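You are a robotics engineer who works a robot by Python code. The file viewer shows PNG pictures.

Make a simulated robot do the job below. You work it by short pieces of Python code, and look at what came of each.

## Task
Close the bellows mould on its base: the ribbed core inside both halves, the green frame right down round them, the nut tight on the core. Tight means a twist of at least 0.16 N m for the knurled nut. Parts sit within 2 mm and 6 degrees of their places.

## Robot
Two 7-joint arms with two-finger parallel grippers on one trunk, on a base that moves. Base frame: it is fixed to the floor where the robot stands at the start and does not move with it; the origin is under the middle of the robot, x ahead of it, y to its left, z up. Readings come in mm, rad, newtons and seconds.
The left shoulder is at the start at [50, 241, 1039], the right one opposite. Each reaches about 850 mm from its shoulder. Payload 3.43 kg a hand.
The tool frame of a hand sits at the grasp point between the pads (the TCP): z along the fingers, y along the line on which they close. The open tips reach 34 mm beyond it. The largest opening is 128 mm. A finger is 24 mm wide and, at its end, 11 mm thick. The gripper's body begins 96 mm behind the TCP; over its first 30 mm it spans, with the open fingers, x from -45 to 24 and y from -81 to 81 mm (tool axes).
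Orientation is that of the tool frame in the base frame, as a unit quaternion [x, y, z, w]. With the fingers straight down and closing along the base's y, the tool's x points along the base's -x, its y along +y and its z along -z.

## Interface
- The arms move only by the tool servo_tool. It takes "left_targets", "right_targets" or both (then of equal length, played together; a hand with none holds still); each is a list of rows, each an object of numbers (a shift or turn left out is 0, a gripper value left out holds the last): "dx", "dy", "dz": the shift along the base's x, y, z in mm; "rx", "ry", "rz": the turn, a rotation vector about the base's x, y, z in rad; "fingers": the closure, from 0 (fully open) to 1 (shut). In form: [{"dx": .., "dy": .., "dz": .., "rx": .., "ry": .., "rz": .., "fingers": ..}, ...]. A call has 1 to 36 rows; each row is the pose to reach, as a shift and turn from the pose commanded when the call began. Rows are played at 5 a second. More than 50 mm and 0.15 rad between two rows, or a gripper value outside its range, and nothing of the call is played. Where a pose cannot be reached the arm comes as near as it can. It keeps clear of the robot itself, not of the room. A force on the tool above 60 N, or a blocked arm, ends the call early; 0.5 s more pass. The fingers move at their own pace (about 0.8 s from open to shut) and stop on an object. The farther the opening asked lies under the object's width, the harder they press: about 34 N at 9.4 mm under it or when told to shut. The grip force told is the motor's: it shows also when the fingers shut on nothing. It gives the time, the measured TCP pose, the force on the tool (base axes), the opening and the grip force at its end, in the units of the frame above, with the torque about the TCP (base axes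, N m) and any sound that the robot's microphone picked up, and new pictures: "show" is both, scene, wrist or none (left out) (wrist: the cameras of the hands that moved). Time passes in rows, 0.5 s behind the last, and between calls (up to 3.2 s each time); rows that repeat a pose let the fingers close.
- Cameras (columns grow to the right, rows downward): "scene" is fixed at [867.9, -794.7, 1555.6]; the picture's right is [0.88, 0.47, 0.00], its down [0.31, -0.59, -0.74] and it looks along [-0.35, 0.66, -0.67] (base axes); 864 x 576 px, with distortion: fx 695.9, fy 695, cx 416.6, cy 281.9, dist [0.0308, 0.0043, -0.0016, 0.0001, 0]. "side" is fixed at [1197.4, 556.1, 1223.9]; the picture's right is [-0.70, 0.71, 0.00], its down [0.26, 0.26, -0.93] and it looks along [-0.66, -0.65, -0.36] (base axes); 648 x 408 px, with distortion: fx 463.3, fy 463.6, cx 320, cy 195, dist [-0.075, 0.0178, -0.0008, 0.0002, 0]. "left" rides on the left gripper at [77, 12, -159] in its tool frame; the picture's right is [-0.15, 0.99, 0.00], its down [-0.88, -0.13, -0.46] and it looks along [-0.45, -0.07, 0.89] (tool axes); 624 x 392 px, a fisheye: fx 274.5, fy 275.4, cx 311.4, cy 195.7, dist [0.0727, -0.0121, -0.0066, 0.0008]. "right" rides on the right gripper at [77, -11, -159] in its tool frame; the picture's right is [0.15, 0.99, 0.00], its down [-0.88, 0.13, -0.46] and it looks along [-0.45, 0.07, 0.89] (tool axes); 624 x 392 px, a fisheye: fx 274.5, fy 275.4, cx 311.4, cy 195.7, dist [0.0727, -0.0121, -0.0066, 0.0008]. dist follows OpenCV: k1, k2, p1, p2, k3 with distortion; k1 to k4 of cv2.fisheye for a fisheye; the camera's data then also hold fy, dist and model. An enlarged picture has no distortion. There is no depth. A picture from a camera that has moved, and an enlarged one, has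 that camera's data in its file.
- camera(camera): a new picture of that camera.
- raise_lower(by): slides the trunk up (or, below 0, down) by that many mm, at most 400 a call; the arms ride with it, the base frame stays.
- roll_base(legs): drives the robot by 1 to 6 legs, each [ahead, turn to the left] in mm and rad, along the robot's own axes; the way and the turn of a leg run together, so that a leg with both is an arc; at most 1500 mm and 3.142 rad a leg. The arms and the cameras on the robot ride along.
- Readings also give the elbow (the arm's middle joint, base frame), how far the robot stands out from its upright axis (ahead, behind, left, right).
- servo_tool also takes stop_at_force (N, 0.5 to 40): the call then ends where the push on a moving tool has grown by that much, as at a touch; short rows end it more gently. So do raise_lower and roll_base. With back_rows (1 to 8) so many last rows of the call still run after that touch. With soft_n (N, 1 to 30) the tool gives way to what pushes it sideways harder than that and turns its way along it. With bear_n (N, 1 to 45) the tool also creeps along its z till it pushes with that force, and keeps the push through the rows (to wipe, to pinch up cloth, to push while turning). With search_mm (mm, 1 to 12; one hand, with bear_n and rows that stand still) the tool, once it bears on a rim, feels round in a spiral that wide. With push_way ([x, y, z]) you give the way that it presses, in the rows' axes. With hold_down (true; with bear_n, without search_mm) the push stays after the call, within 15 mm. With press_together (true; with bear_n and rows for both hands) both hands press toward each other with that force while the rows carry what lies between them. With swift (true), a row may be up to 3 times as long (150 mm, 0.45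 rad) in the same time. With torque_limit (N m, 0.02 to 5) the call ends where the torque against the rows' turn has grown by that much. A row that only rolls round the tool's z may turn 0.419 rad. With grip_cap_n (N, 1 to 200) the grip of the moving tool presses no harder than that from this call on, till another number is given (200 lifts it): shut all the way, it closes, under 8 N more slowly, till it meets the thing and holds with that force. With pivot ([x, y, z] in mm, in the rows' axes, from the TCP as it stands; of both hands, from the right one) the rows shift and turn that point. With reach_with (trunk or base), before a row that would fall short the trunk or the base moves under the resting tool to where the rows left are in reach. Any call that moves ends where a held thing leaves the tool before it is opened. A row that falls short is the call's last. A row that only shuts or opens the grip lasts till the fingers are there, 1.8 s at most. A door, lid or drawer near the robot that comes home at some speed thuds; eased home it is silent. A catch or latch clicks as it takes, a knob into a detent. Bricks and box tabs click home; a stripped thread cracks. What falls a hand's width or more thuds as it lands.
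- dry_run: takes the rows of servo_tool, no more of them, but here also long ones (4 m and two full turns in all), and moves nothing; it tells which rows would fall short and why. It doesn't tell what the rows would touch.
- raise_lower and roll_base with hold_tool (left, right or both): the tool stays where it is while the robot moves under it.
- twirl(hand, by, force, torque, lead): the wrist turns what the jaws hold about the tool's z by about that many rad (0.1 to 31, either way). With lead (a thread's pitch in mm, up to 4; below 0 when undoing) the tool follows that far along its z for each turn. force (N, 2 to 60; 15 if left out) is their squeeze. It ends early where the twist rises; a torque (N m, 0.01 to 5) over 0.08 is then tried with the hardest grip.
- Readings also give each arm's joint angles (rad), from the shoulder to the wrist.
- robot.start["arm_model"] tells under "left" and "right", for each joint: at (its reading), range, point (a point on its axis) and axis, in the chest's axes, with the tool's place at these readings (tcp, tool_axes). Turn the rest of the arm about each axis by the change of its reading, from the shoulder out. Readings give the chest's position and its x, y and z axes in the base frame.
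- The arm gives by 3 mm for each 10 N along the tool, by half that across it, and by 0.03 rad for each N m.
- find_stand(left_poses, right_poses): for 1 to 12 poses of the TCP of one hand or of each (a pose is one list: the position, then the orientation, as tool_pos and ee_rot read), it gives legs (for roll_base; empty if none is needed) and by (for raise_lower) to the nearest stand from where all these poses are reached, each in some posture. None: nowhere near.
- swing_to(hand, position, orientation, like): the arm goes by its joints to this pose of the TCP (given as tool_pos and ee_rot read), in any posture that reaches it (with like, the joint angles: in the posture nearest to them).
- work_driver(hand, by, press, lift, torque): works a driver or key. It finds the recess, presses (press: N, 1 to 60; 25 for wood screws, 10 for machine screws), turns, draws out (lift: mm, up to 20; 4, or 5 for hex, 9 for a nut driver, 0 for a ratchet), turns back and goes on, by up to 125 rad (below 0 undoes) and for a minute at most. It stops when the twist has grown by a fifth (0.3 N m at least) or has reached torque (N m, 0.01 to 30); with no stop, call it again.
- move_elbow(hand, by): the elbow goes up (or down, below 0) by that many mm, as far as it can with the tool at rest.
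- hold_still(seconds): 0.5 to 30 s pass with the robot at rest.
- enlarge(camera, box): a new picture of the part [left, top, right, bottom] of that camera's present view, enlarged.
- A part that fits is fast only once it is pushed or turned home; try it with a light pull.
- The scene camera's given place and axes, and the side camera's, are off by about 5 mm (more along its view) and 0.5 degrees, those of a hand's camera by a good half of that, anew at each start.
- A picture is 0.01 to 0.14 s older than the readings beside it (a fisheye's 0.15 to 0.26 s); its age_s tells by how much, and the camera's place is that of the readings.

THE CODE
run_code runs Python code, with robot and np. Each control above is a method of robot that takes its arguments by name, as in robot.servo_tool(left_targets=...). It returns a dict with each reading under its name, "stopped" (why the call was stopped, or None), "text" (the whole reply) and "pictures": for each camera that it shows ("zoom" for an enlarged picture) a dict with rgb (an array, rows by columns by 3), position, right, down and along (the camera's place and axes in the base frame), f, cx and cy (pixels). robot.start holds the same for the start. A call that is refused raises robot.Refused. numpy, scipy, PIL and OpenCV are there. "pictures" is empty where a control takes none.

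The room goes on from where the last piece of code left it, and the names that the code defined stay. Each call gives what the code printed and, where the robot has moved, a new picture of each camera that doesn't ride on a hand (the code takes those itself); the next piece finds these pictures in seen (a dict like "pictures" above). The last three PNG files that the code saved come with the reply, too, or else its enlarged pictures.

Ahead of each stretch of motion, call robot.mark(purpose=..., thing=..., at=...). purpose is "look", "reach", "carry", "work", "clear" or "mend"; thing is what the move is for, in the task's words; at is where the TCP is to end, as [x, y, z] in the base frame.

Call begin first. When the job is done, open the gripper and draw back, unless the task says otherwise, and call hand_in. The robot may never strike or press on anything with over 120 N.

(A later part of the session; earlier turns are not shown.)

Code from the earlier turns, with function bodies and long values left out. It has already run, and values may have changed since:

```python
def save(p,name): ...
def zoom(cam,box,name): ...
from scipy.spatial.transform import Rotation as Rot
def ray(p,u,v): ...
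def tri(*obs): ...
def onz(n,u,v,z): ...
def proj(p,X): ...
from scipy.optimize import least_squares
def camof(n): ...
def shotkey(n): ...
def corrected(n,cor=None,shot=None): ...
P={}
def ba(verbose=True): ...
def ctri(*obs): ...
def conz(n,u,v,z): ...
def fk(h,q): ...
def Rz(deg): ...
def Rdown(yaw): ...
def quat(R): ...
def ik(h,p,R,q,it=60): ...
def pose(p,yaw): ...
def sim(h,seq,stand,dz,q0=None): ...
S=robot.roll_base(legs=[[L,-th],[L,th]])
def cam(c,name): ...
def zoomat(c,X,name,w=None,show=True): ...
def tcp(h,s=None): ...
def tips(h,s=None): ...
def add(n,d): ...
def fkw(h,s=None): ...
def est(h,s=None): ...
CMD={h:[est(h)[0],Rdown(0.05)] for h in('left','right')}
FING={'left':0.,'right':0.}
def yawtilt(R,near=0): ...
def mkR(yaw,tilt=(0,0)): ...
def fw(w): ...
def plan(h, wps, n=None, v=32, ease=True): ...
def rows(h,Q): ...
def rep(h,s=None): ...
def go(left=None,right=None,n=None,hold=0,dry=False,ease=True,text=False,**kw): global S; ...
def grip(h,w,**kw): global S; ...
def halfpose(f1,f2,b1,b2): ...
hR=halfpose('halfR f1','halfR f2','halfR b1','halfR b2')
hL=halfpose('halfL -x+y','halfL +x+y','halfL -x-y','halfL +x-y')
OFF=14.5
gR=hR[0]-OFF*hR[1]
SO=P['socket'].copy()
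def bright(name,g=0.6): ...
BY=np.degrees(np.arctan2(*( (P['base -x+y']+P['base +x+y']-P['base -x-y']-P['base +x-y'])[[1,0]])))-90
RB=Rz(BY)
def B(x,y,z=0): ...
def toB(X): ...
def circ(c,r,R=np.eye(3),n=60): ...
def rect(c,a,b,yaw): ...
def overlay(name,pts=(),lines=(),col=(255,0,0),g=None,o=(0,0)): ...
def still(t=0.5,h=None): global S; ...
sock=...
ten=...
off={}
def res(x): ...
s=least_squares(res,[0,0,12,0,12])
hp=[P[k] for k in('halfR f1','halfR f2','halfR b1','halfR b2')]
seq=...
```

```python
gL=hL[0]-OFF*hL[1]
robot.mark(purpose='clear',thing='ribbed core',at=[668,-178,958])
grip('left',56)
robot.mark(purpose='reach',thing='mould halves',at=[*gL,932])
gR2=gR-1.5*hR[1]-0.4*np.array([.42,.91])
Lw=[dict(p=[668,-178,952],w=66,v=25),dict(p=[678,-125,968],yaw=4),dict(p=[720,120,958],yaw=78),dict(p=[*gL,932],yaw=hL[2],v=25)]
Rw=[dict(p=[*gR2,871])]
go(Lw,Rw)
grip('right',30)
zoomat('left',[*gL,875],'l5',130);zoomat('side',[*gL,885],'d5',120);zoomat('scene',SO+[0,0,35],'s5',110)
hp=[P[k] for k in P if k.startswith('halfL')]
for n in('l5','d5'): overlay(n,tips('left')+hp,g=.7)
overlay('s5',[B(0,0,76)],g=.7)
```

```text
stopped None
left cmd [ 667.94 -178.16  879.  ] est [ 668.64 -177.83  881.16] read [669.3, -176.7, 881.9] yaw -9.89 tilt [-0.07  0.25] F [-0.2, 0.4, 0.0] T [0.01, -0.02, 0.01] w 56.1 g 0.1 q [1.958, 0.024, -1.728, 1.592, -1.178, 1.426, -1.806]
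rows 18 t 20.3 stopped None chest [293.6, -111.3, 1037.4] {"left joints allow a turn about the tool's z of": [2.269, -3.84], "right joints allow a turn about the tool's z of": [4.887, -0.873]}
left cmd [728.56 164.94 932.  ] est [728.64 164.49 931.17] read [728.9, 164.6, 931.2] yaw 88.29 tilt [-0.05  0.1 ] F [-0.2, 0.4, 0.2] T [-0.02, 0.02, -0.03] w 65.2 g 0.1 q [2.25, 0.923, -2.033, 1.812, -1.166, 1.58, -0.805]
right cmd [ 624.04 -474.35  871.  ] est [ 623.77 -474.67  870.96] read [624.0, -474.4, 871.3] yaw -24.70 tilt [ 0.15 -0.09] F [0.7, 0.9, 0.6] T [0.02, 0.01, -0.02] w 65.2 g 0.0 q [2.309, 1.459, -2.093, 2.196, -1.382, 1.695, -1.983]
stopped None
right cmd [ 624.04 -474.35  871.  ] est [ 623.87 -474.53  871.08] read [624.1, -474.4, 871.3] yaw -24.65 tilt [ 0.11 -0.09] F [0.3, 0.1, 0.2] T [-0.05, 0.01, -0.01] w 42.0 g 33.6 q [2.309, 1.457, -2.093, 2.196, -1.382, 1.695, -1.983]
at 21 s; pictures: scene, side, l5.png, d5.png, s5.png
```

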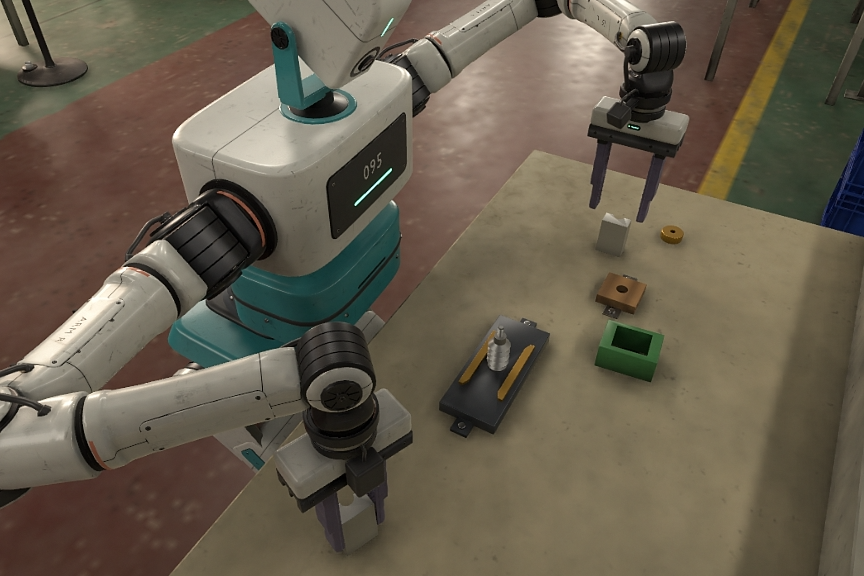

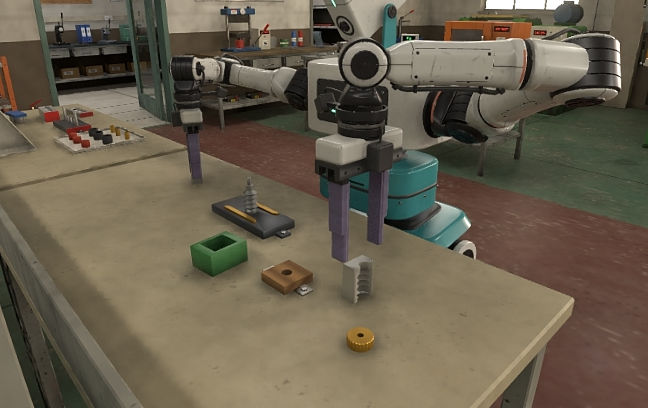

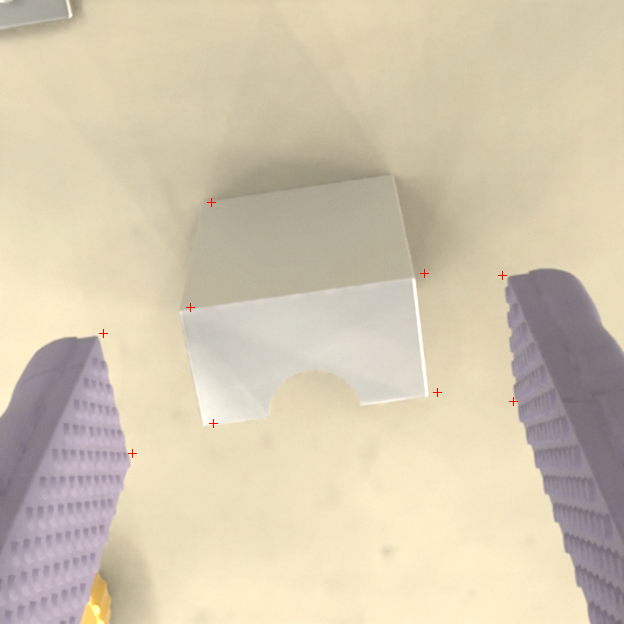

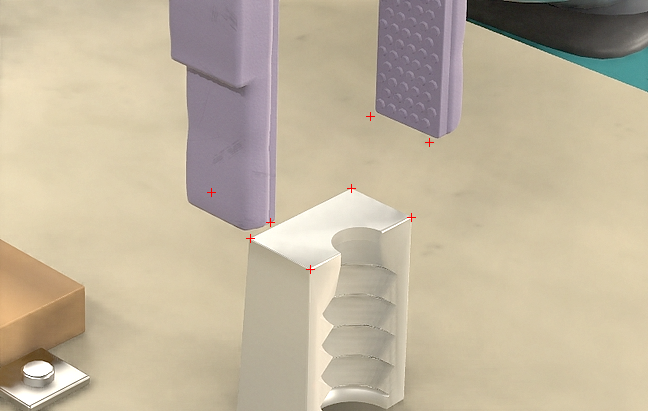

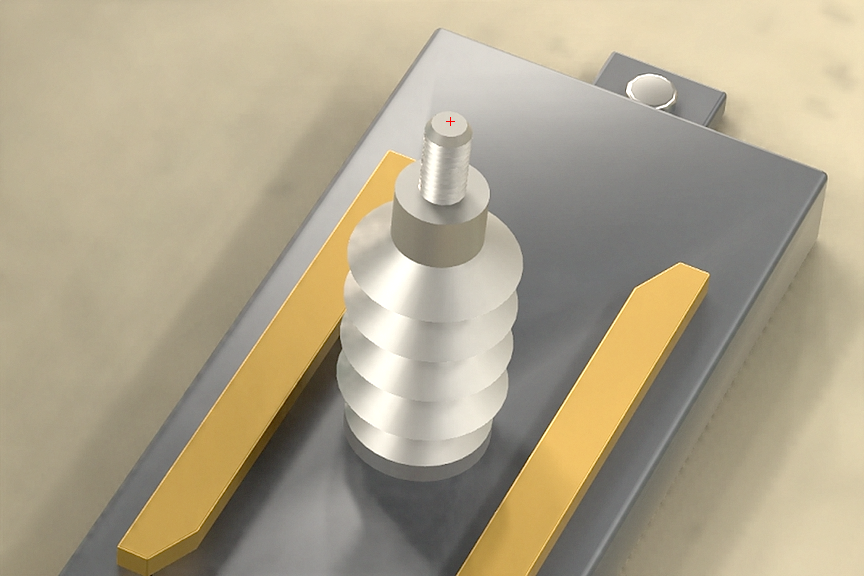

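```python
robot.mark(purpose='carry',thing='right mould half',at=[float(v) for v in B(0,-14.5,51)])
e=B(0,-73,0)
Rw=[dict(p=[625,-470,897],v=22),dict(p=[655,-300,915],yaw=-84),dict(p=[e[0],e[1],891.5],yaw=-90+BY,v=20)]
gL2=gL+[1.7,0]
Lw=[dict(p=[*gL2,871.5])]
go(Lw,Rw)
grip('left',30);rep('right')
c=B(0,-62,20)
zoomat('right',c,'r6',120);zoomat('side',c,'d6',70);zoomat('scene',c,'s6',120)
for n in('r6','d6','s6'): overlay(n,g=.7)
```

```text
rows 14 t 24.1 stopped None chest [293.5, -110.9, 1038.3] {"left joints allow a turn about the tool's z of": [2.269, -3.84], "right joints allow a turn about the tool's z of": [3.665, -2.793]}
left cmd [730.26 164.94 871.5 ] est [730.51 164.38 871.43] read [730.8, 164.6, 871.8] yaw 88.16 tilt [-0.03  0.06] F [-1.2, -0.5, 0.2] T [0.0, 0.03, -0.01] w 65.2 g 0.1 q [2.14, 0.944, -2.073, 1.871, -1.269, 1.456, -0.777]
right cmd [ 665.35 -250.94  891.5 ] est [ 665.31 -251.08  890.51] read [665.0, -250.9, 890.7] yaw -91.95 tilt [0.24 0.22] F [1.0, 0.2, -1.3] T [-0.01, 0.01, 0.02] w 42.0 g 34.2 q [2.26, 0.63, -2.056, 2.056, -1.091, 1.3, -0.314]
stopped None
left cmd [730.26 164.94 871.5 ] est [730.47 164.48 871.46] read [730.8, 164.7, 871.8] yaw 88.16 tilt [-0.03  0.06] F [-0.4, 0.7, -0.7] T [0.01, -0.02, 0.03] w 42.0 g 34.4 q [2.14, 0.944, -2.073, 1.871, -1.269, 1.456, -0.777]
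right cmd [ 665.35 -250.94  891.5 ] est [ 665.09 -251.3   890.93] read [664.9, -251.1, 891.0] yaw -91.80 tilt [0.34 0.1 ] F [-0.5, -0.3, -1.6] T [0.01, -0.02, -0.03] w 42.0 g 34.1 q [2.262, 0.632, -2.056, 2.058, -1.091, 1.3, -0.316]
at 25 s; pictures: scene, side, r6.png, d6.png, s6.png
```

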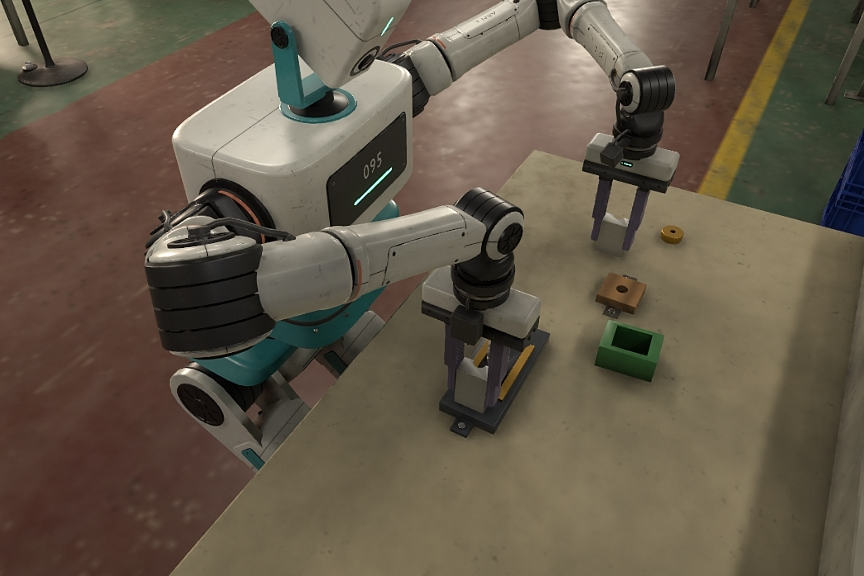

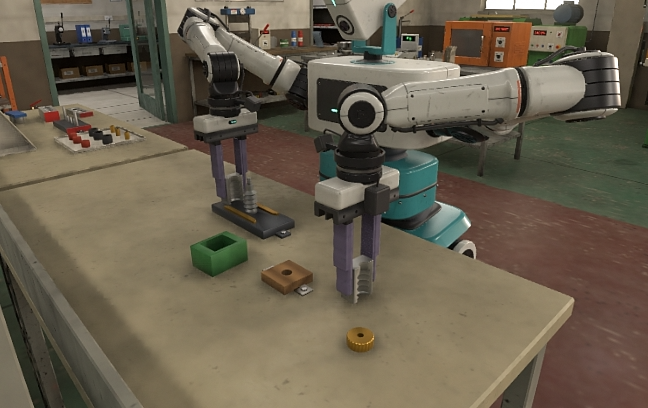

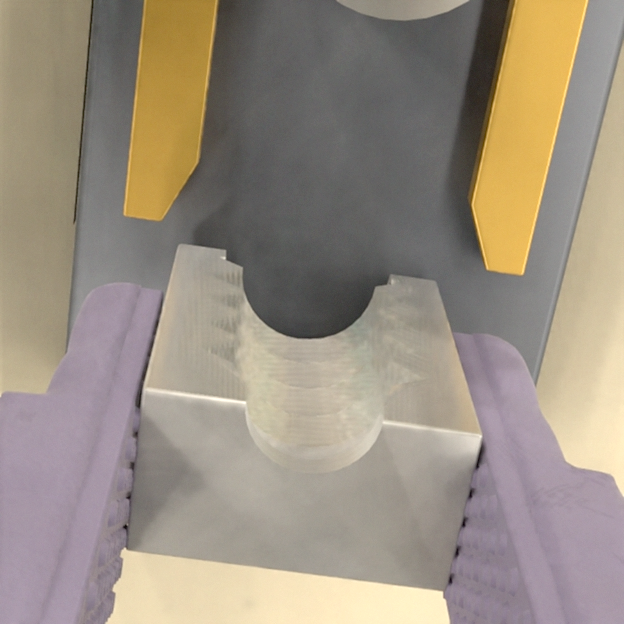

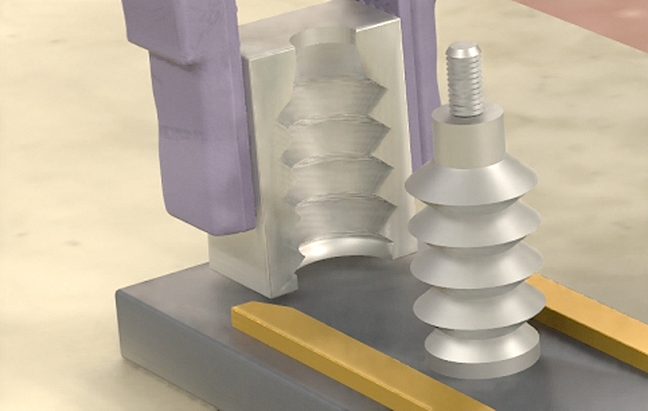

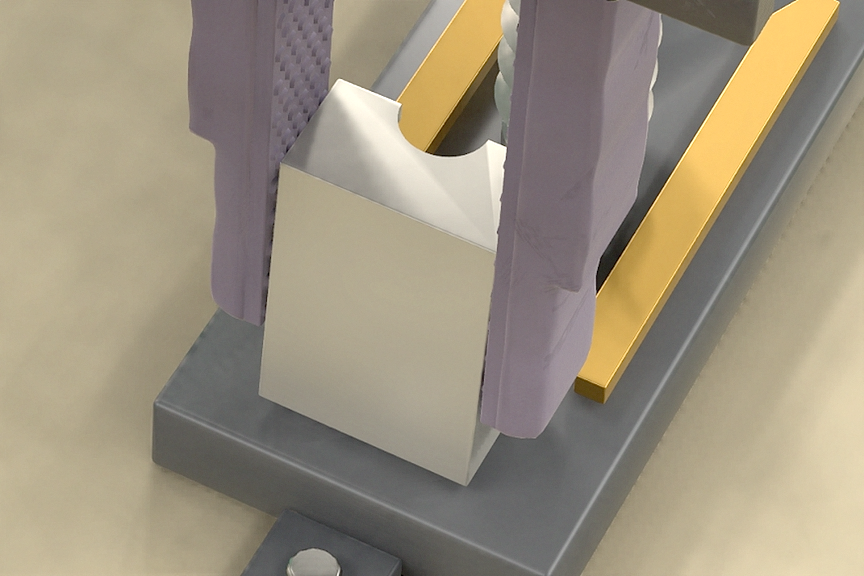

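```python
def fitpose(obs,refs,x0,extra=None,verbose=True):
    # obs: {pic:[(local pt or fn, u, v)]}, refs: {pic:[(world pt,u,v)]}; pose in the mould base frame
    pics=list(obs);ne=len(extra or [])
    def cams(x):
        out={}
        for i,n in enumerate(pics):
            p=corrected(n);d=x[6+ne+6*i:12+ne+6*i];R=Rot.from_rotvec(d[3:]/1000).as_matrix()
            p['position']=p['position']+d[:3]
            for k in('right','down','along'): p[k]=R@p[k]
            out[n]=p
        return out
    def res(x,det=False):
        C=cams(x);R=Rot.from_rotvec(np.radians([x[3],x[4],0])).as_matrix()@Rz(x[5]);r=[];D={}
        for i,n in enumerate(pics):
            e=[proj(C[n],B(*(x[:3]+R@np.array(q(x[6:6+ne]) if callable(q) else q,float))))[0]-[u,v] for q,u,v in obs[n]]
            e+=[proj(C[n],P[q] if isinstance(q,str) else q)[0]-[u,v] for q,u,v in refs.get(n,[])]
            D[n]=np.round(np.linalg.norm(e,axis=1),1);r+=list(np.ravel(e))
            d=x[6+ne+6*i:12+ne+6*i];hand=camof(n) in('left','right')
            r+=list(d[:3]/(1. if hand else .1))+list(d[3:]/(3 if hand else .1))
        return D if det else np.array(r)
    s=least_squares(res,np.r_[x0,extra or [],np.zeros(6*len(pics))],loss='soft_l1',f_scale=2)
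    sd=np.sqrt(np.diag(np.linalg.pinv(s.jac.T@s.jac)))
    if verbose: print('pose',s.x[:6+ne],'sd',sd[:6+ne],res(s.x,True))
    return s.x[:6+ne]
def H(sx,k):  # half corner: k = fb, ft, bb, bt
    return lambda e:[sx*e[0]/2,{'fb':0,'ft':0,'bb':-e[2],'bt':-e[1]}[k],0 if k[1]=='b' else e[3]]
obs={'r6':[(H(-1,'fb'),179,244),(H(1,'fb'),436,281),(H(-1,'ft'),142,389),(H(1,'ft'),483,436),(H(-1,'bt'),127,549),(H(1,'bt'),449,590)],
'd6':[(H(1,'fb'),272,299),(H(1,'bb'),210,265),(H(1,'ft'),248,57)],
's6':[(H(-1,'ft'),339,78),(H(-1,'bt'),280,162),(H(-1,'bb'),259,395),(H(1,'bb'),466,487)]}
refs={'r6':[('rail-x-y',124,215),('rail+x-y',524,275)],'d6':[('rail+x-y',231,307),('base +x-y',115,290)],'s6':[('rail+x-y',604,389),('base -x-y',153,402)]}
x=fitpose(obs,refs,[0,-58,3,0,0,0],[42,22.7,26.8,60])
print([toB(conz('r6',u,v,842.6)) for u,v in[(124,215),(524,275),(199,160),(472,203),(218,0),(515,0)]])
print([toB(P[k]) for k in P if k.startswith('rail')])
```

```text
pose [ -2.07 -59.01   2.91   0.34   0.44   0.19  41.64  22.21  26.61  59.6 ] sd [0.11 0.18 0.28 0.2  0.13 0.17 0.14 0.14 0.31 0.28] {'r6': array([0.2, 0.4, 1.7, 0.6, 0.6, 1.5, 0.4, 0.8]), 'd6': array([2. , 2.1, 1.6, 1.1, 0.2]), 's6': array([1. , 1.1, 1. , 0.6, 1.2, 2.4])}
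[array([-31.03, -54.02,   5.1 ]), array([ 32.91, -53.94,   5.1 ]), array([-20.5 , -43.72,   5.1 ]), array([ 22.27, -43.84,   5.1 ]), array([-20.61, -20.22,   5.1 ]), array([ 22.13, -13.6 ,   5.1 ])]
[array([31.97, 54.93,  5.32]), array([ 31.89, -55.27,   4.92]), array([-31.7 , -55.03,   5.43]), array([-31.74,  54.81,   5.14])]
at 25 s; pictures: none, as the robot has not moved
```

```python
robot.mark(purpose='work',thing='right mould half',at=[float(v) for v in B(0,-14.5,51)])
go(right=[dict(d=RB@[1.8,3,-2.9],dtilt=[-.3,-.4],dyaw=-.15,v=3),dict(d=RB@[0,50,0],v=5),dict(d=RB@[0,6,0],v=3)],stop_at_force=8,hold=1)
c=B(0,-10,30)
zoomat('right',c,'r7',130);zoomat('side',c,'d7',70);zoomat('scene',c,'s7',120)
for n in('r7','d7','s7'): overlay(n,[B(a*20.8,b,z) for a in(-1,1) for b,z in[(0,0),(0,59.6),(-22.3,59.6),(-26.6,0)]],g=.7)
```

```text
rows 15 t 28.6 stopped None chest [293.3, -110.9, 1038.3] {"right joints allow a turn about the tool's z of": [3.665, -2.967]}
right cmd [ 669.12 -192.03  888.6 ] est [ 668.93 -191.78  888.85] read [669.6, -191.1, 889.1] yaw -92.30 tilt [-0.17 -0.08] F [0.5, -1.0, 2.9] T [0.07, 0.0, 0.02] w 42.0 g 34.4 q [2.211, 0.44, -1.993, 1.962, -1.066, 1.274, -0.211]
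at 29 s; pictures: scene, side, r7.png, d7.png, s7.png
```

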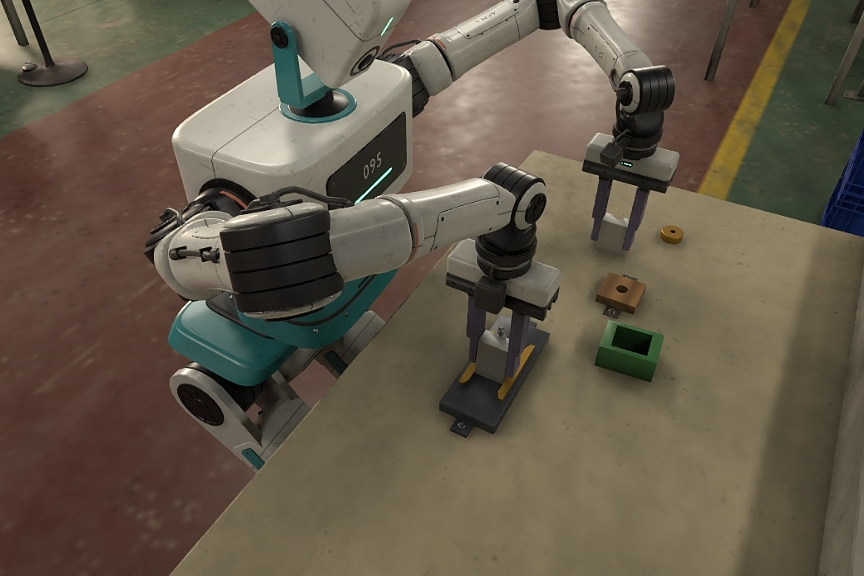

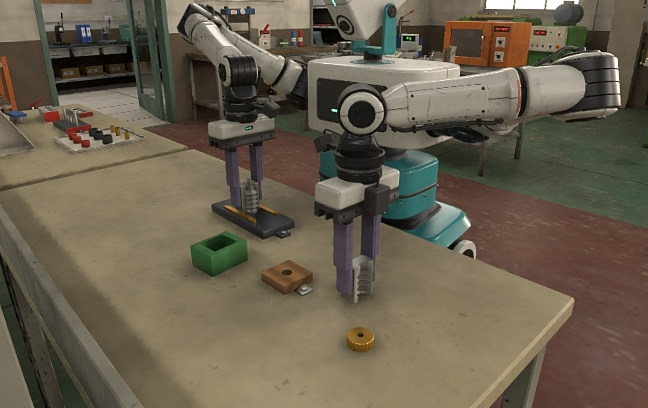

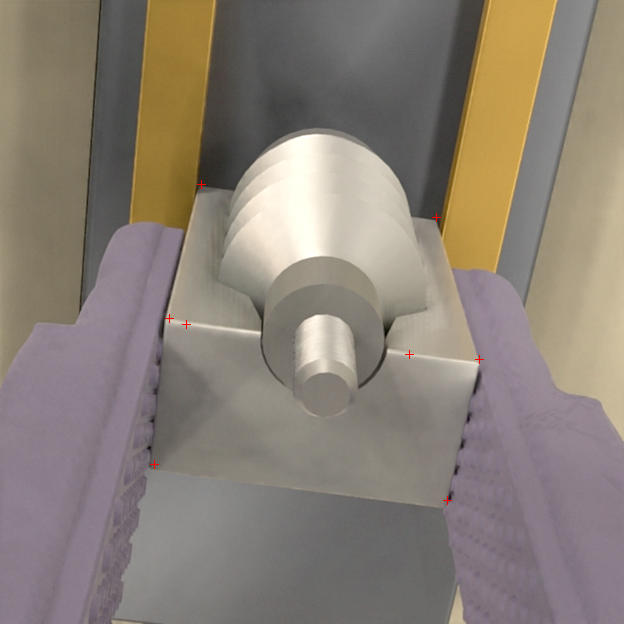

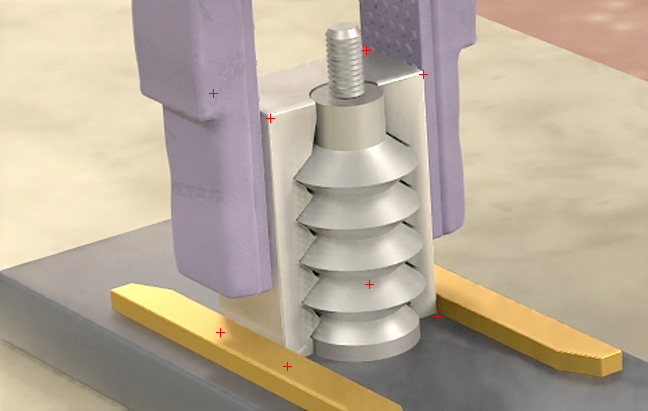

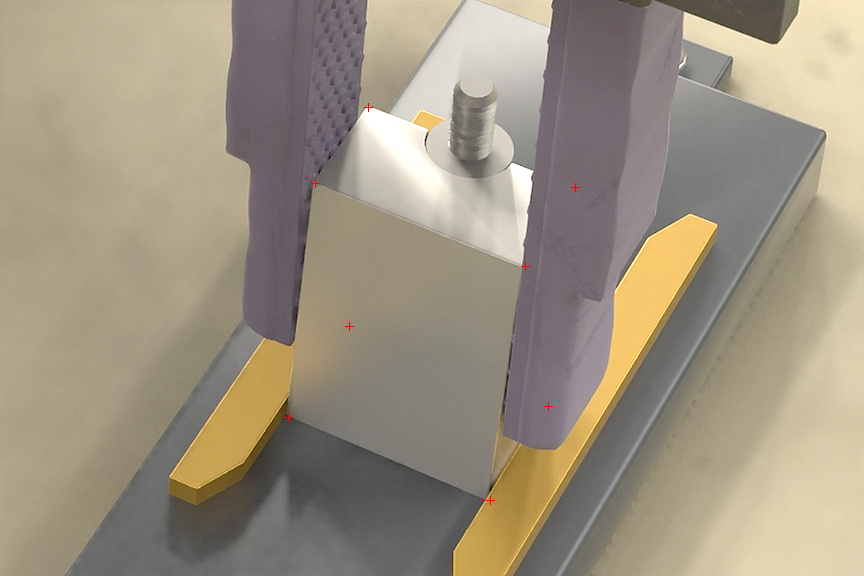

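```python
robot.mark(purpose='clear',thing='right mould half',at=[720,-380,955])
grip('right',62)
e=B(0,73,0)
Rw=[dict(p=[668.6,-205,940],v=25),dict(p=[680,-265,958],yaw=-70,w=80),dict(p=[720,-380,955],yaw=-10)]
Lw=[dict(p=[729,161,897],yaw=91,v=22),dict(p=[682,-50,912],yaw=245),dict(p=[e[0],e[1],892],yaw=270+BY,v=20)]
QR=plan('right',Rw);QL=plan('left',Lw)
go(QL,QR,dry=True)
go(Lw+[dict(p=B(0,14,51))],dry=True)
```

```text
stopped None
right cmd [ 669.12 -192.03  888.6 ] est [ 669.12 -191.69  889.16] read [669.6, -191.0, 889.1] yaw -92.30 tilt [-0.17 -0.14] F [0.3, -0.4, 0.2] T [0.03, 0.01, 0.01] w 61.9 g 0.1 q [2.213, 0.44, -1.993, 1.962, -1.066, 1.274, -0.211]
27 left hand would fall short: row 27 (row 27: joint 7 at its end (1 is at the shoulder); short by 0.0 mm and 0.157 rad; the last pose is in reach with the trunk moved by -50.0 mm; with reach_with the robot looks for a place from which the rows are in reach)
29 left hand would fall short: row 26, 27, 28, 29 (row 26: the arm would meet the other arm; short by 12.0 mm and 0.07 rad; no clear posture reaches the last pose from here; it does with the base 100.0 mm ahead and 0.0 to the left; it does with the tool turned by [-0.175, 0.192, 0.0] rad about the base axes; with reach_with the robot looks for a place from which the rows are in reach)
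at 30 s; pictures: scene, side
```

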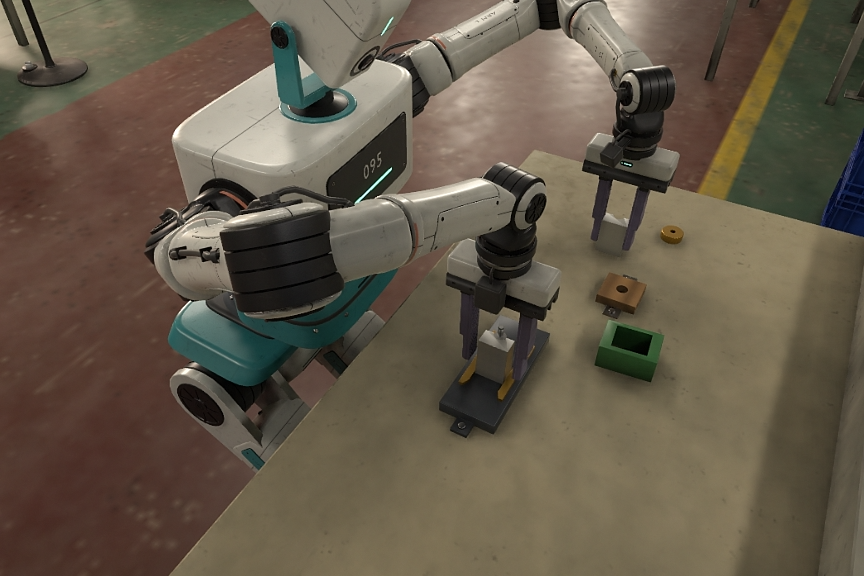

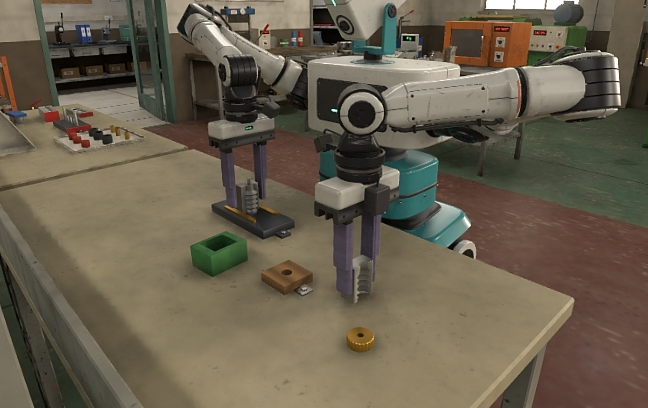

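```python
fin=[dict(p=B(0,45,51),v=15),dict(p=B(0,13,51),v=15),dict(p=B(0,25,110),v=30)]
V={'a':Lw,
'b':[dict(p=[729,161,897],yaw=91,v=22),dict(p=[700,40,915],yaw=268),dict(p=[e[0],e[1],892],yaw=270+BY,v=32)],
'c':[dict(p=[729,161,897],yaw=91,v=22),dict(p=[672,-95,905],yaw=200),dict(p=[e[0],e[1],892],yaw=270+BY,v=32)],
'd':[dict(p=[729,161,897],yaw=91,v=22),dict(p=[690,0,980],yaw=215),dict(p=[e[0],e[1],892],yaw=270+BY,v=32)]}
for k,w in V.items():
    print(k);go(plan('left',w+fin)[:36],QR,dry=True)
# posture range at the end poses
c0=np.array(S['chest position'])
for tp in([e[0],e[1],892],B(0,14,51)):
  for q1 in(1.8,2.0,2.1,2.2,2.4,2.6):
    def r_(q):
        p,R,_,_=fk('left',np.r_[q1,q]);return np.r_[(p+c0-tp)/300,Rot.from_matrix(R@Rdown(268).T).as_rotvec()]
    s=least_squares(r_,[0.07,-2.21,1.78,-0.68,1.06,2.7]);print(q1,s.x,round(s.cost,6),fk('left',np.r_[q1,s.x])[2][3]+c0)
print(S['left_elbow'])
```

```text
a
32 left hand would fall short: row 26, 27, 28, 29, 30, 31, 32 (row 26: joint 7 at its end (1 is at the shoulder); short by 1.0 mm and 0.157 rad; no clear posture reaches the last pose from here; it does with the base 100.0 mm ahead and 0.0 to the left; it does with the tool turned by [-0.384, -0.349, 0.0] rad about the base axes; with reach_with the robot looks for a place from which the rows are in reach)
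b
36 left hand would fall short: row 30, 31, 32, 33, 34, 35, 36 (row 30: joint 6, 7 at its end (1 is at the shoulder); short by 2.0 mm and 0.262 rad; no clear posture reaches the last pose from here; it does with the base 100.0 mm ahead and 0.0 to the left; it does with the tool turned by [-0.175, 0.192, 0.0] rad about the base axes; with reach_with the robot looks for a place from which the rows are in reach)
c
33 left hand would fall short: row 27, 28, 29, 30, 31, 32, 33 (row 27: joint 7 at its end (1 is at the shoulder); short by 1.0 mm and 0.175 rad; no clear posture reaches the last pose from here; it does with the base 100.0 mm ahead and 0.0 to the left; it does with the tool turned by [-0.384, -0.349, 0.0] rad about the base axes; with reach_with the robot looks for a place from which the rows are in reach)
d
33 left hand would fall short: row 27, 28, 29, 30, 31, 32, 33 (row 27: joint 7 at its end (1 is at the shoulder); short by 1.0 mm and 0.157 rad; no clear posture reaches the last pose from here; it does with the base 100.0 mm ahead and 0.0 to the left; it does with the tool turned by [-0.384, -0.349, 0.0] rad about the base axes; with reach_with the robot looks for a place from which the rows are in reach)
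1.8 [ 0.27 -1.53  1.79 -1.33  1.62  3.07] 0.0 [ 639.41  193.46 1108.19]
2.0 [ 0.26 -1.74  1.79 -1.18  1.43  3.01] 0.0 [ 622.04  189.85 1162.03]
2.1 [ 0.23 -1.85  1.79 -1.09  1.34  2.96] 0.0 [ 610.33  183.49 1188.01]
2.2 [ 0.2  -1.96  1.79 -0.99  1.25  2.91] 0.0 [ 596.45  173.79 1213.15]
2.4 [ 0.09 -2.18  1.79 -0.74  1.07  2.74] 0.0 [ 561.3   142.59 1259.35]
2.6 [-0.08 -2.4   1.79 -0.38  0.92  2.47] 0.0 [ 514.7    91.24 1294.48]
1.8 [ 0.08 -1.54  1.63 -1.34  1.61  3.1 ] 0.0 [ 645.73  135.51 1109.47]
2.0 [ 0.07 -1.75  1.63 -1.15  1.41  3.03] 0.0 [ 627.32  131.26 1164.33]
2.1 [ 0.04 -1.85  1.63 -1.04  1.32  2.98] 0.0 [ 614.28  124.45 1190.24]
2.2 [ 0.01 -1.96  1.63 -0.92  1.23  2.92] 0.0 [ 598.6   114.3  1214.69]
2.4 [-0.1  -2.17  1.63 -0.63  1.06  2.73] 0.0 [ 558.96   82.9  1256.9 ]
2.6 [-0.27 -2.39  1.63 -0.23  0.95  2.45] 0.0 [ 508.03   34.53 1283.7 ]
[515.5, 374.1, 1135.0]
at 30 s; pictures: scene, side
```

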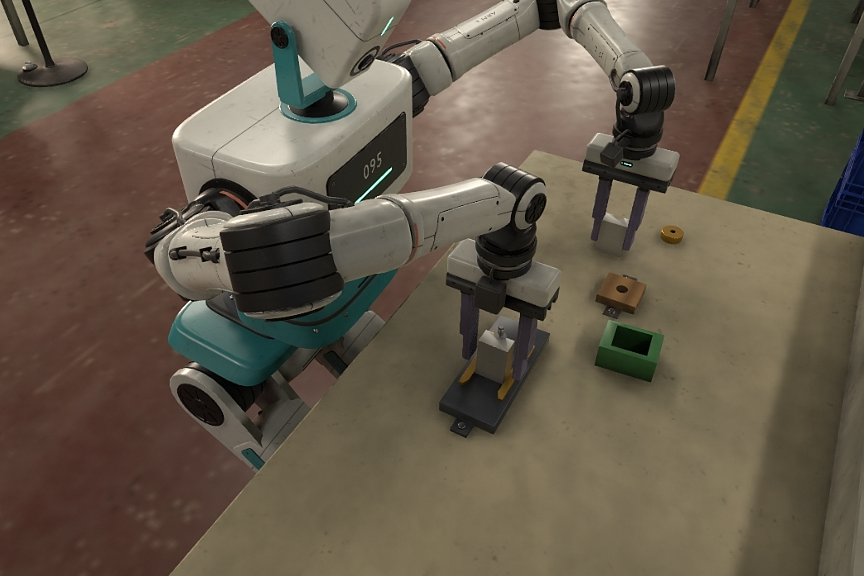

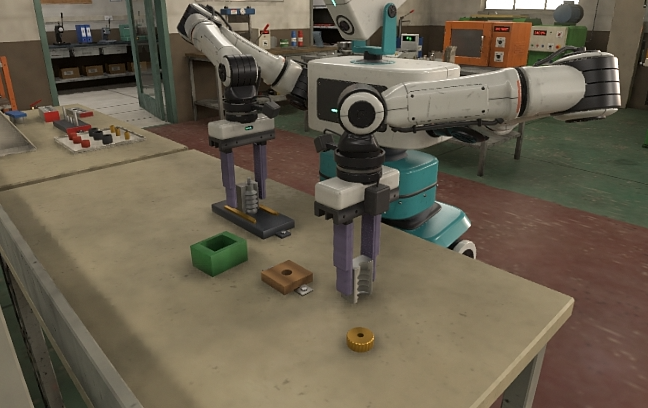

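```python
go(right=QR)
for k in 'ab':
    print(k);go(plan('left',V[k]+fin)[:36],dry=True)
for y in(235,245,255,262):
    print(y);go([dict(p=[729,161,897],yaw=91,v=22),dict(p=[682,-50,912],yaw=y-20),dict(p=[e[0],e[1],892],yaw=y,v=20)]+fin[:2],dry=True)
q=np.array(S['left_joint angles'])
for s_ in plan('left',V['a']+fin):
    q,ep,er=ik('left',s_[:3]-c0,Rdown(s_[3]),q);print(s_[:4],q,fk('left',q)[2][3])
```

```text
rows 15 t 33.1 stopped None chest [293.4, -110.8, 1038.4] {"right joints allow a turn about the tool's z of": [5.236, -0.873]}
right cmd [ 720. -380.  955.] est [ 719.87 -380.83  954.3 ] read [720.0, -380.8, 954.8] yaw -10.09 tilt [-0.24 -0.36] F [-0.1, -0.2, -0.4] T [-0.01, -0.01, 0.01] w 79.6 g 0.0 q [2.147, 0.946, -1.819, 1.822, -1.201, 1.707, -2.107]
a
32 left hand would fall short: row 26, 27, 28, 29, 30, 31, 32 (row 26: joint 7 at its end (1 is at the shoulder); short by 2.0 mm and 0.157 rad; another posture of the arm reaches the last pose; with reach_with the robot looks for a place from which the rows are in reach)
b
36 left hand would fall short: row 30, 31, 32, 33, 34, 35, 36 (row 30: joint 6, 7 at its end (1 is at the shoulder); short by 2.0 mm and 0.262 rad; another posture of the arm reaches the last pose; with reach_with the robot looks for a place from which the rows are in reach)
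235
26 every row is in reach
245
28 every row is in reach
255
29 every row is in reach
262
30 every row is in reach
[729.96 164.06 879.17  88.71] [ 2.15  0.94 -2.07  1.87 -1.26  1.47 -0.77] [219.28 481.48 100.28]
[729. 161. 897.  91.] [ 2.19  0.93 -2.05  1.85 -1.22  1.51 -0.73] [218.17 479.21 107.31]
[727.42 155.48 899.06  95.26] [ 2.19  0.92 -2.05  1.86 -1.21  1.5  -0.64] [219.66 476.81 110.25]
[725.72 149.11 900.92 100.38] [ 2.2   0.9  -2.06  1.87 -1.2   1.5  -0.53] [221.48 473.87 113.61]
[723.91 141.93 902.59 106.29] [ 2.21  0.89 -2.06  1.87 -1.19  1.49 -0.41] [223.63 470.36 117.42]
[721.98 133.99 904.1  112.92] [ 2.22  0.87 -2.06  1.88 -1.18  1.48 -0.28] [226.06 466.24 121.69]
[719.94 125.3  905.43 120.18] [ 2.23  0.85 -2.07  1.89 -1.16  1.47 -0.13] [228.74 461.46 126.44]
[717.8  115.92 906.61 128.01] [ 2.24  0.82 -2.08  1.89 -1.15  1.45  0.03] [231.65 455.97 131.65]
[715.61 106.16 907.61 136.08] [ 2.25  0.79 -2.09  1.9  -1.13  1.44  0.19] [234.63 449.88 137.18]
[713.43  96.3  908.45 144.15] [ 2.26  0.76 -2.09  1.9  -1.11  1.42  0.35] [237.57 443.34 142.88]
[711.25  86.29 909.15 152.22] [ 2.28  0.74 -2.1   1.91 -1.1   1.4   0.51] [240.44 436.3  148.76]
[709.05  76.12 909.74 160.29] [ 2.29  0.7  -2.11  1.91 -1.08  1.38  0.67] [243.21 428.72 154.8 ]
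[706.82  65.75 910.24 168.36] [ 2.3   0.67 -2.12  1.91 -1.06  1.36  0.83] [245.85 420.57 161.02]
[704.55  55.16 910.65 176.44] [ 2.31  0.64 -2.13  1.91 -1.04  1.34  0.98] [248.32 411.81 167.4 ]
[702.24  44.31 911.   184.51] [ 2.33  0.6  -2.14  1.91 -1.02  1.32  1.14] [250.59 402.39 173.92]
[699.87  33.18 911.28 192.58] [ 2.34  0.56 -2.15  1.91 -0.99  1.29  1.29] [252.6  392.26 180.55]
[697.43  21.72 911.51 200.65] [ 2.35  0.52 -2.16  1.91 -0.97  1.27  1.45] [254.32 381.39 187.26]
[694.9    9.89 911.68 208.72] [ 2.37  0.48 -2.17  1.9  -0.94  1.25  1.6 ] [255.7  369.72 194.01]
[692.28  -2.38 911.82 216.79] [ 2.38  0.44 -2.18  1.89 -0.91  1.22  1.75] [256.69 357.21 200.74]
[689.54 -15.16 911.91 224.87] [ 2.4   0.39 -2.19  1.88 -0.88  1.2   1.9 ] [257.22 343.78 207.39]
[686.66 -28.55 911.97 232.94] [ 2.41  0.34 -2.19  1.87 -0.84  1.17  2.04] [257.26 329.4  213.87]
[683.59 -42.68 912.   241.01] [ 2.43  0.29 -2.2   1.86 -0.8   1.15  2.19] [256.76 313.96 220.09]
[680.24 -57.33 910.87 249.08] [ 2.44  0.23 -2.21  1.84 -0.76  1.12  2.33] [255.9  297.56 225.64]
[676.42 -71.95 905.21 257.15] [ 2.45  0.18 -2.22  1.83 -0.73  1.09  2.48] [255.6  279.98 229.59]
[672.25 -89.97 896.9  265.15] [ 2.45  0.11 -2.23  1.82 -0.69  1.05  2.63] [256.01 258.54 231.84]
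[ 670.04 -109.33  891.24  268.08] [ 2.44  0.04 -2.23  1.78 -0.67  1.03  2.69] [258.61 239.29 230.16]
[ 669.49 -126.66  888.76  268.08] [ 2.43 -0.   -2.21  1.74 -0.66  1.03  2.71] [261.71 224.3  226.7 ]
[ 668.85 -146.65  888.5   268.08] [ 2.41 -0.06 -2.19  1.68 -0.64  1.05  2.72] [263.91 207.75 222.77]
[ 668.25 -164.35  888.5   268.08] [ 2.4  -0.1  -2.17  1.63 -0.63  1.06  2.73] [265.32 193.17 218.72]
[ 668.29 -163.27  905.45  268.08] [ 2.42 -0.09 -2.15  1.62 -0.61  1.1   2.72] [260.7  198.02 224.16]
[ 668.52 -156.47  937.05  268.08] [ 2.46 -0.05 -2.13  1.6  -0.59  1.18  2.7 ] [251.72 209.92 234.16]
[ 668.63 -152.99  947.5   268.08] [ 2.48 -0.03 -2.12  1.59 -0.58  1.2   2.69] [248.65 214.55 237.34]
at 33 s; pictures: scene, side
```

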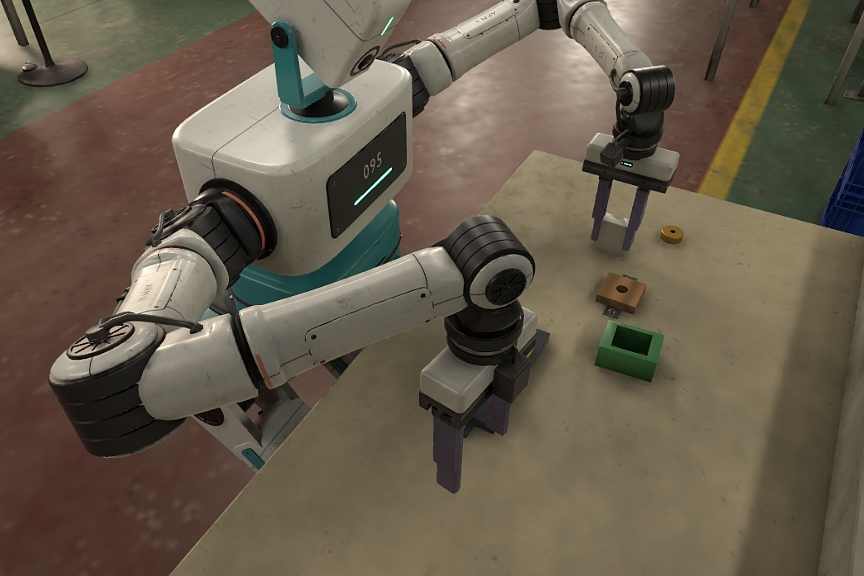

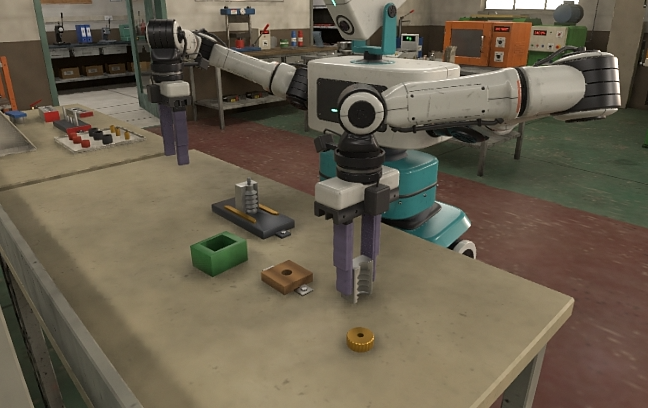

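```python
def rows(h,Q):
    out=[];prev=np.zeros(3)
    for s in Q:
        d=s[:3]-CMD[h][0];r=Rot.from_matrix(mkR(s[3],s[4:6])@CMD[h][1].T).as_rotvec();a=np.linalg.norm(r)
        if a>1:
            r2=r*(a-2*np.pi)/a
            if np.linalg.norm(r2-prev)<np.linalg.norm(r-prev): r=r2
        prev=r
        out.append(dict(zip(['dx','dy','dz','rx','ry','rz','fingers'],map(float,np.r_[d,r,np.clip(s[6],0,1)]))))
    if np.allclose(Q[:,6],FING[h],atol=1e-6):
        for r in out: r.pop('fingers')
    return out
t=robot.dry_run(left_targets=rows('left',plan('left',V['a']+fin)))['text'];print(t)
if 'every row' in t:
    robot.mark(purpose='carry',thing='left mould half',at=[float(v) for v in B(0,14.5,51)])
    go(V['a'],hold=1)
    c=B(0,62,20)
    zoomat('left',c,'l8',130);zoomat('side',c,'d8',70);zoomat('right',B(0,40,30),'r8',70)
    for n in('l8','d8','r8'): overlay(n,g=.7)
```

```text
every row is in reach
rows 28 t 39.2 stopped None chest [293.7, -110.9, 1039.6] {"left joints allow a turn about the tool's z of": [6.109, -0.698]}
left cmd [ 670.24 -105.02  892.  ] est [ 669.75 -104.72  891.7 ] read [669.8, -104.3, 891.5] yaw 267.99 tilt [-0.16 -0.11] F [0.7, 0.4, -1.3] T [0.0, -0.02, 0.0] w 42.0 g 34.3 q [2.449, 0.058, -2.231, 1.798, -0.672, 1.021, 2.693]
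at 39 s; pictures: scene, side, l8.png, d8.png, r8.png
```

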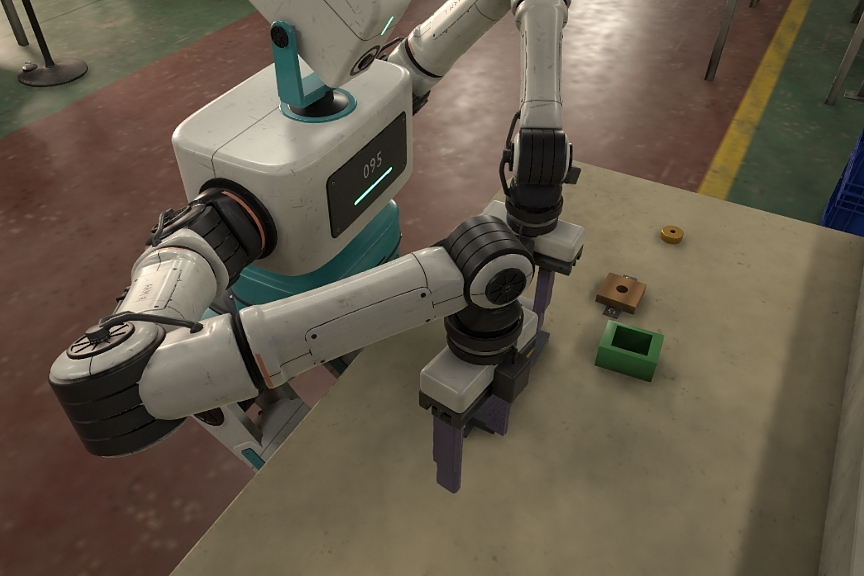

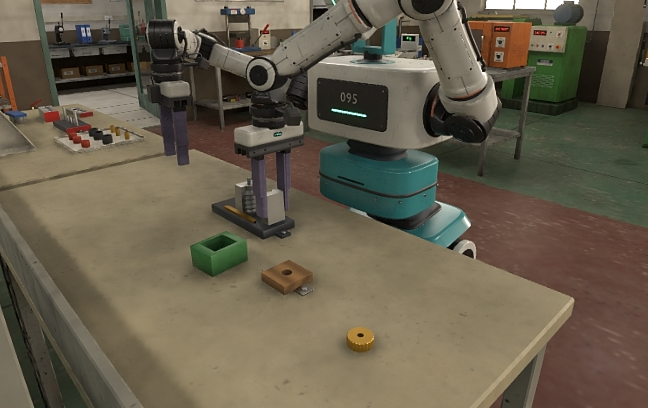

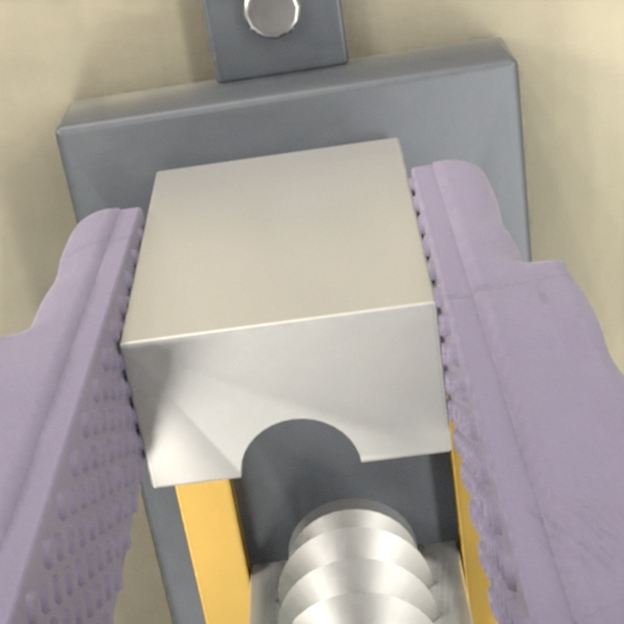

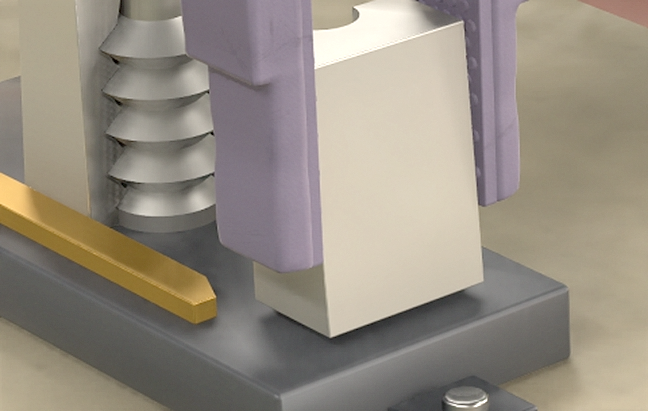

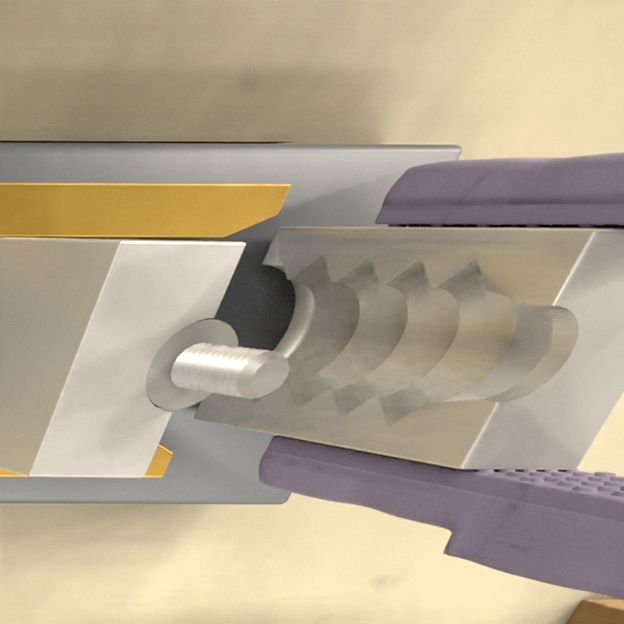

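```python
obs={'l8':[(H(1,'bb'),157,171),(H(-1,'bb'),398,138),(H(1,'bt'),121,345),(H(-1,'bt'),435,303),(H(1,'ft'),153,487),(H(-1,'ft'),451,451)],
'd8':[(H(-1,'bb'),331,338),(H(1,'bb'),484,281),(H(-1,'fb'),256,299),(H(1,'bt'),463,22)],
'r8':[(H(1,'fb'),281,228),(H(-1,'fb'),193,418),(H(1,'ft'),596,229),(H(-1,'ft'),462,468),(H(-1,'bt'),577,469)]}
refs={'l8':[('base -x+y',57,131),('base +x+y',517,59)],'d8':[('rail+x+y',195,304),('base +x+y',281,399),('base -x+y',569,287)],'r8':[('rail-x+y',291,184),('base -x+y',462,146),(B(0,0,75.8),271,376)]}
x=fitpose(obs,refs,[0,58,3,0,0,180],[42,22.7,26.8,60])
```

```text
pose [ -2.47  58.37   3.36  -0.14   0.   179.72  41.57  22.46  26.76  59.32] sd [0.13 0.22 0.18 0.21 0.13 0.16 0.12 0.14 0.24 0.2 ] {'l8': array([1.2, 0.5, 0.3, 0.3, 1.2, 0.3, 2.2, 2.1]), 'd8': array([0.4, 1.1, 0.1, 1. , 0.6, 3.7, 0.5]), 'r8': array([1.1, 2.2, 0.8, 0.4, 0.8, 0.9, 0.8, 0.2])}
at 39 s; pictures: none, as the robot has not moved
```

```python
robot.mark(purpose='work',thing='left mould half',at=[float(v) for v in B(0,14.5,51)])
go(left=[dict(d=RB@[2.5,-3,-3.35],dtilt=[.1,0],dyaw=.25,v=3),dict(d=RB@[0,-50,0],v=5),dict(d=RB@[0,-5.9,0],v=3)],stop_at_force=8,hold=1)
c=B(0,5,30)
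zoomat('left',c,'l9',130);zoomat('side',c,'d9',70);zoomat('right',c,'r9',70)
for n in('l9','d9','r9'): overlay(n,[B(a*20.8,b,z) for a in(-1,1) for b,z in[(0,59.6),(-22.4,59.6),(22.4,59.6),(26.7,0)]],g=.7)
```

```text
rows 15 t 41.0 stopped stopped in row 6 (left hand): the force on the tool changed by as much as was asked; the commanded pose now lies on the row's line, as far along as the tool got chest [293.7, -111.0, 1039.5] {"left joints allow a turn about the tool's z of": [6.109, -0.698], 'stopped in row 6 (left hand)': "the force on the tool changed by as much as was asked; the commanded pose now lies on the row's line, as far along as the tool got"}
left cmd [ 671.86 -117.37  889.23] est [ 671.86 -117.37  889.23] read [671.6, -117.2, 889.4] yaw 268.52 tilt [ 0.02 -0.1 ] F [0.3, 0.7, 0.5] T [0.03, -0.03, -0.02] w 42.0 g 34.0 q [2.433, 0.019, -2.224, 1.758, -0.663, 1.026, 2.705]
at 41 s; pictures: scene, side, l9.png, d9.png, r9.png
```

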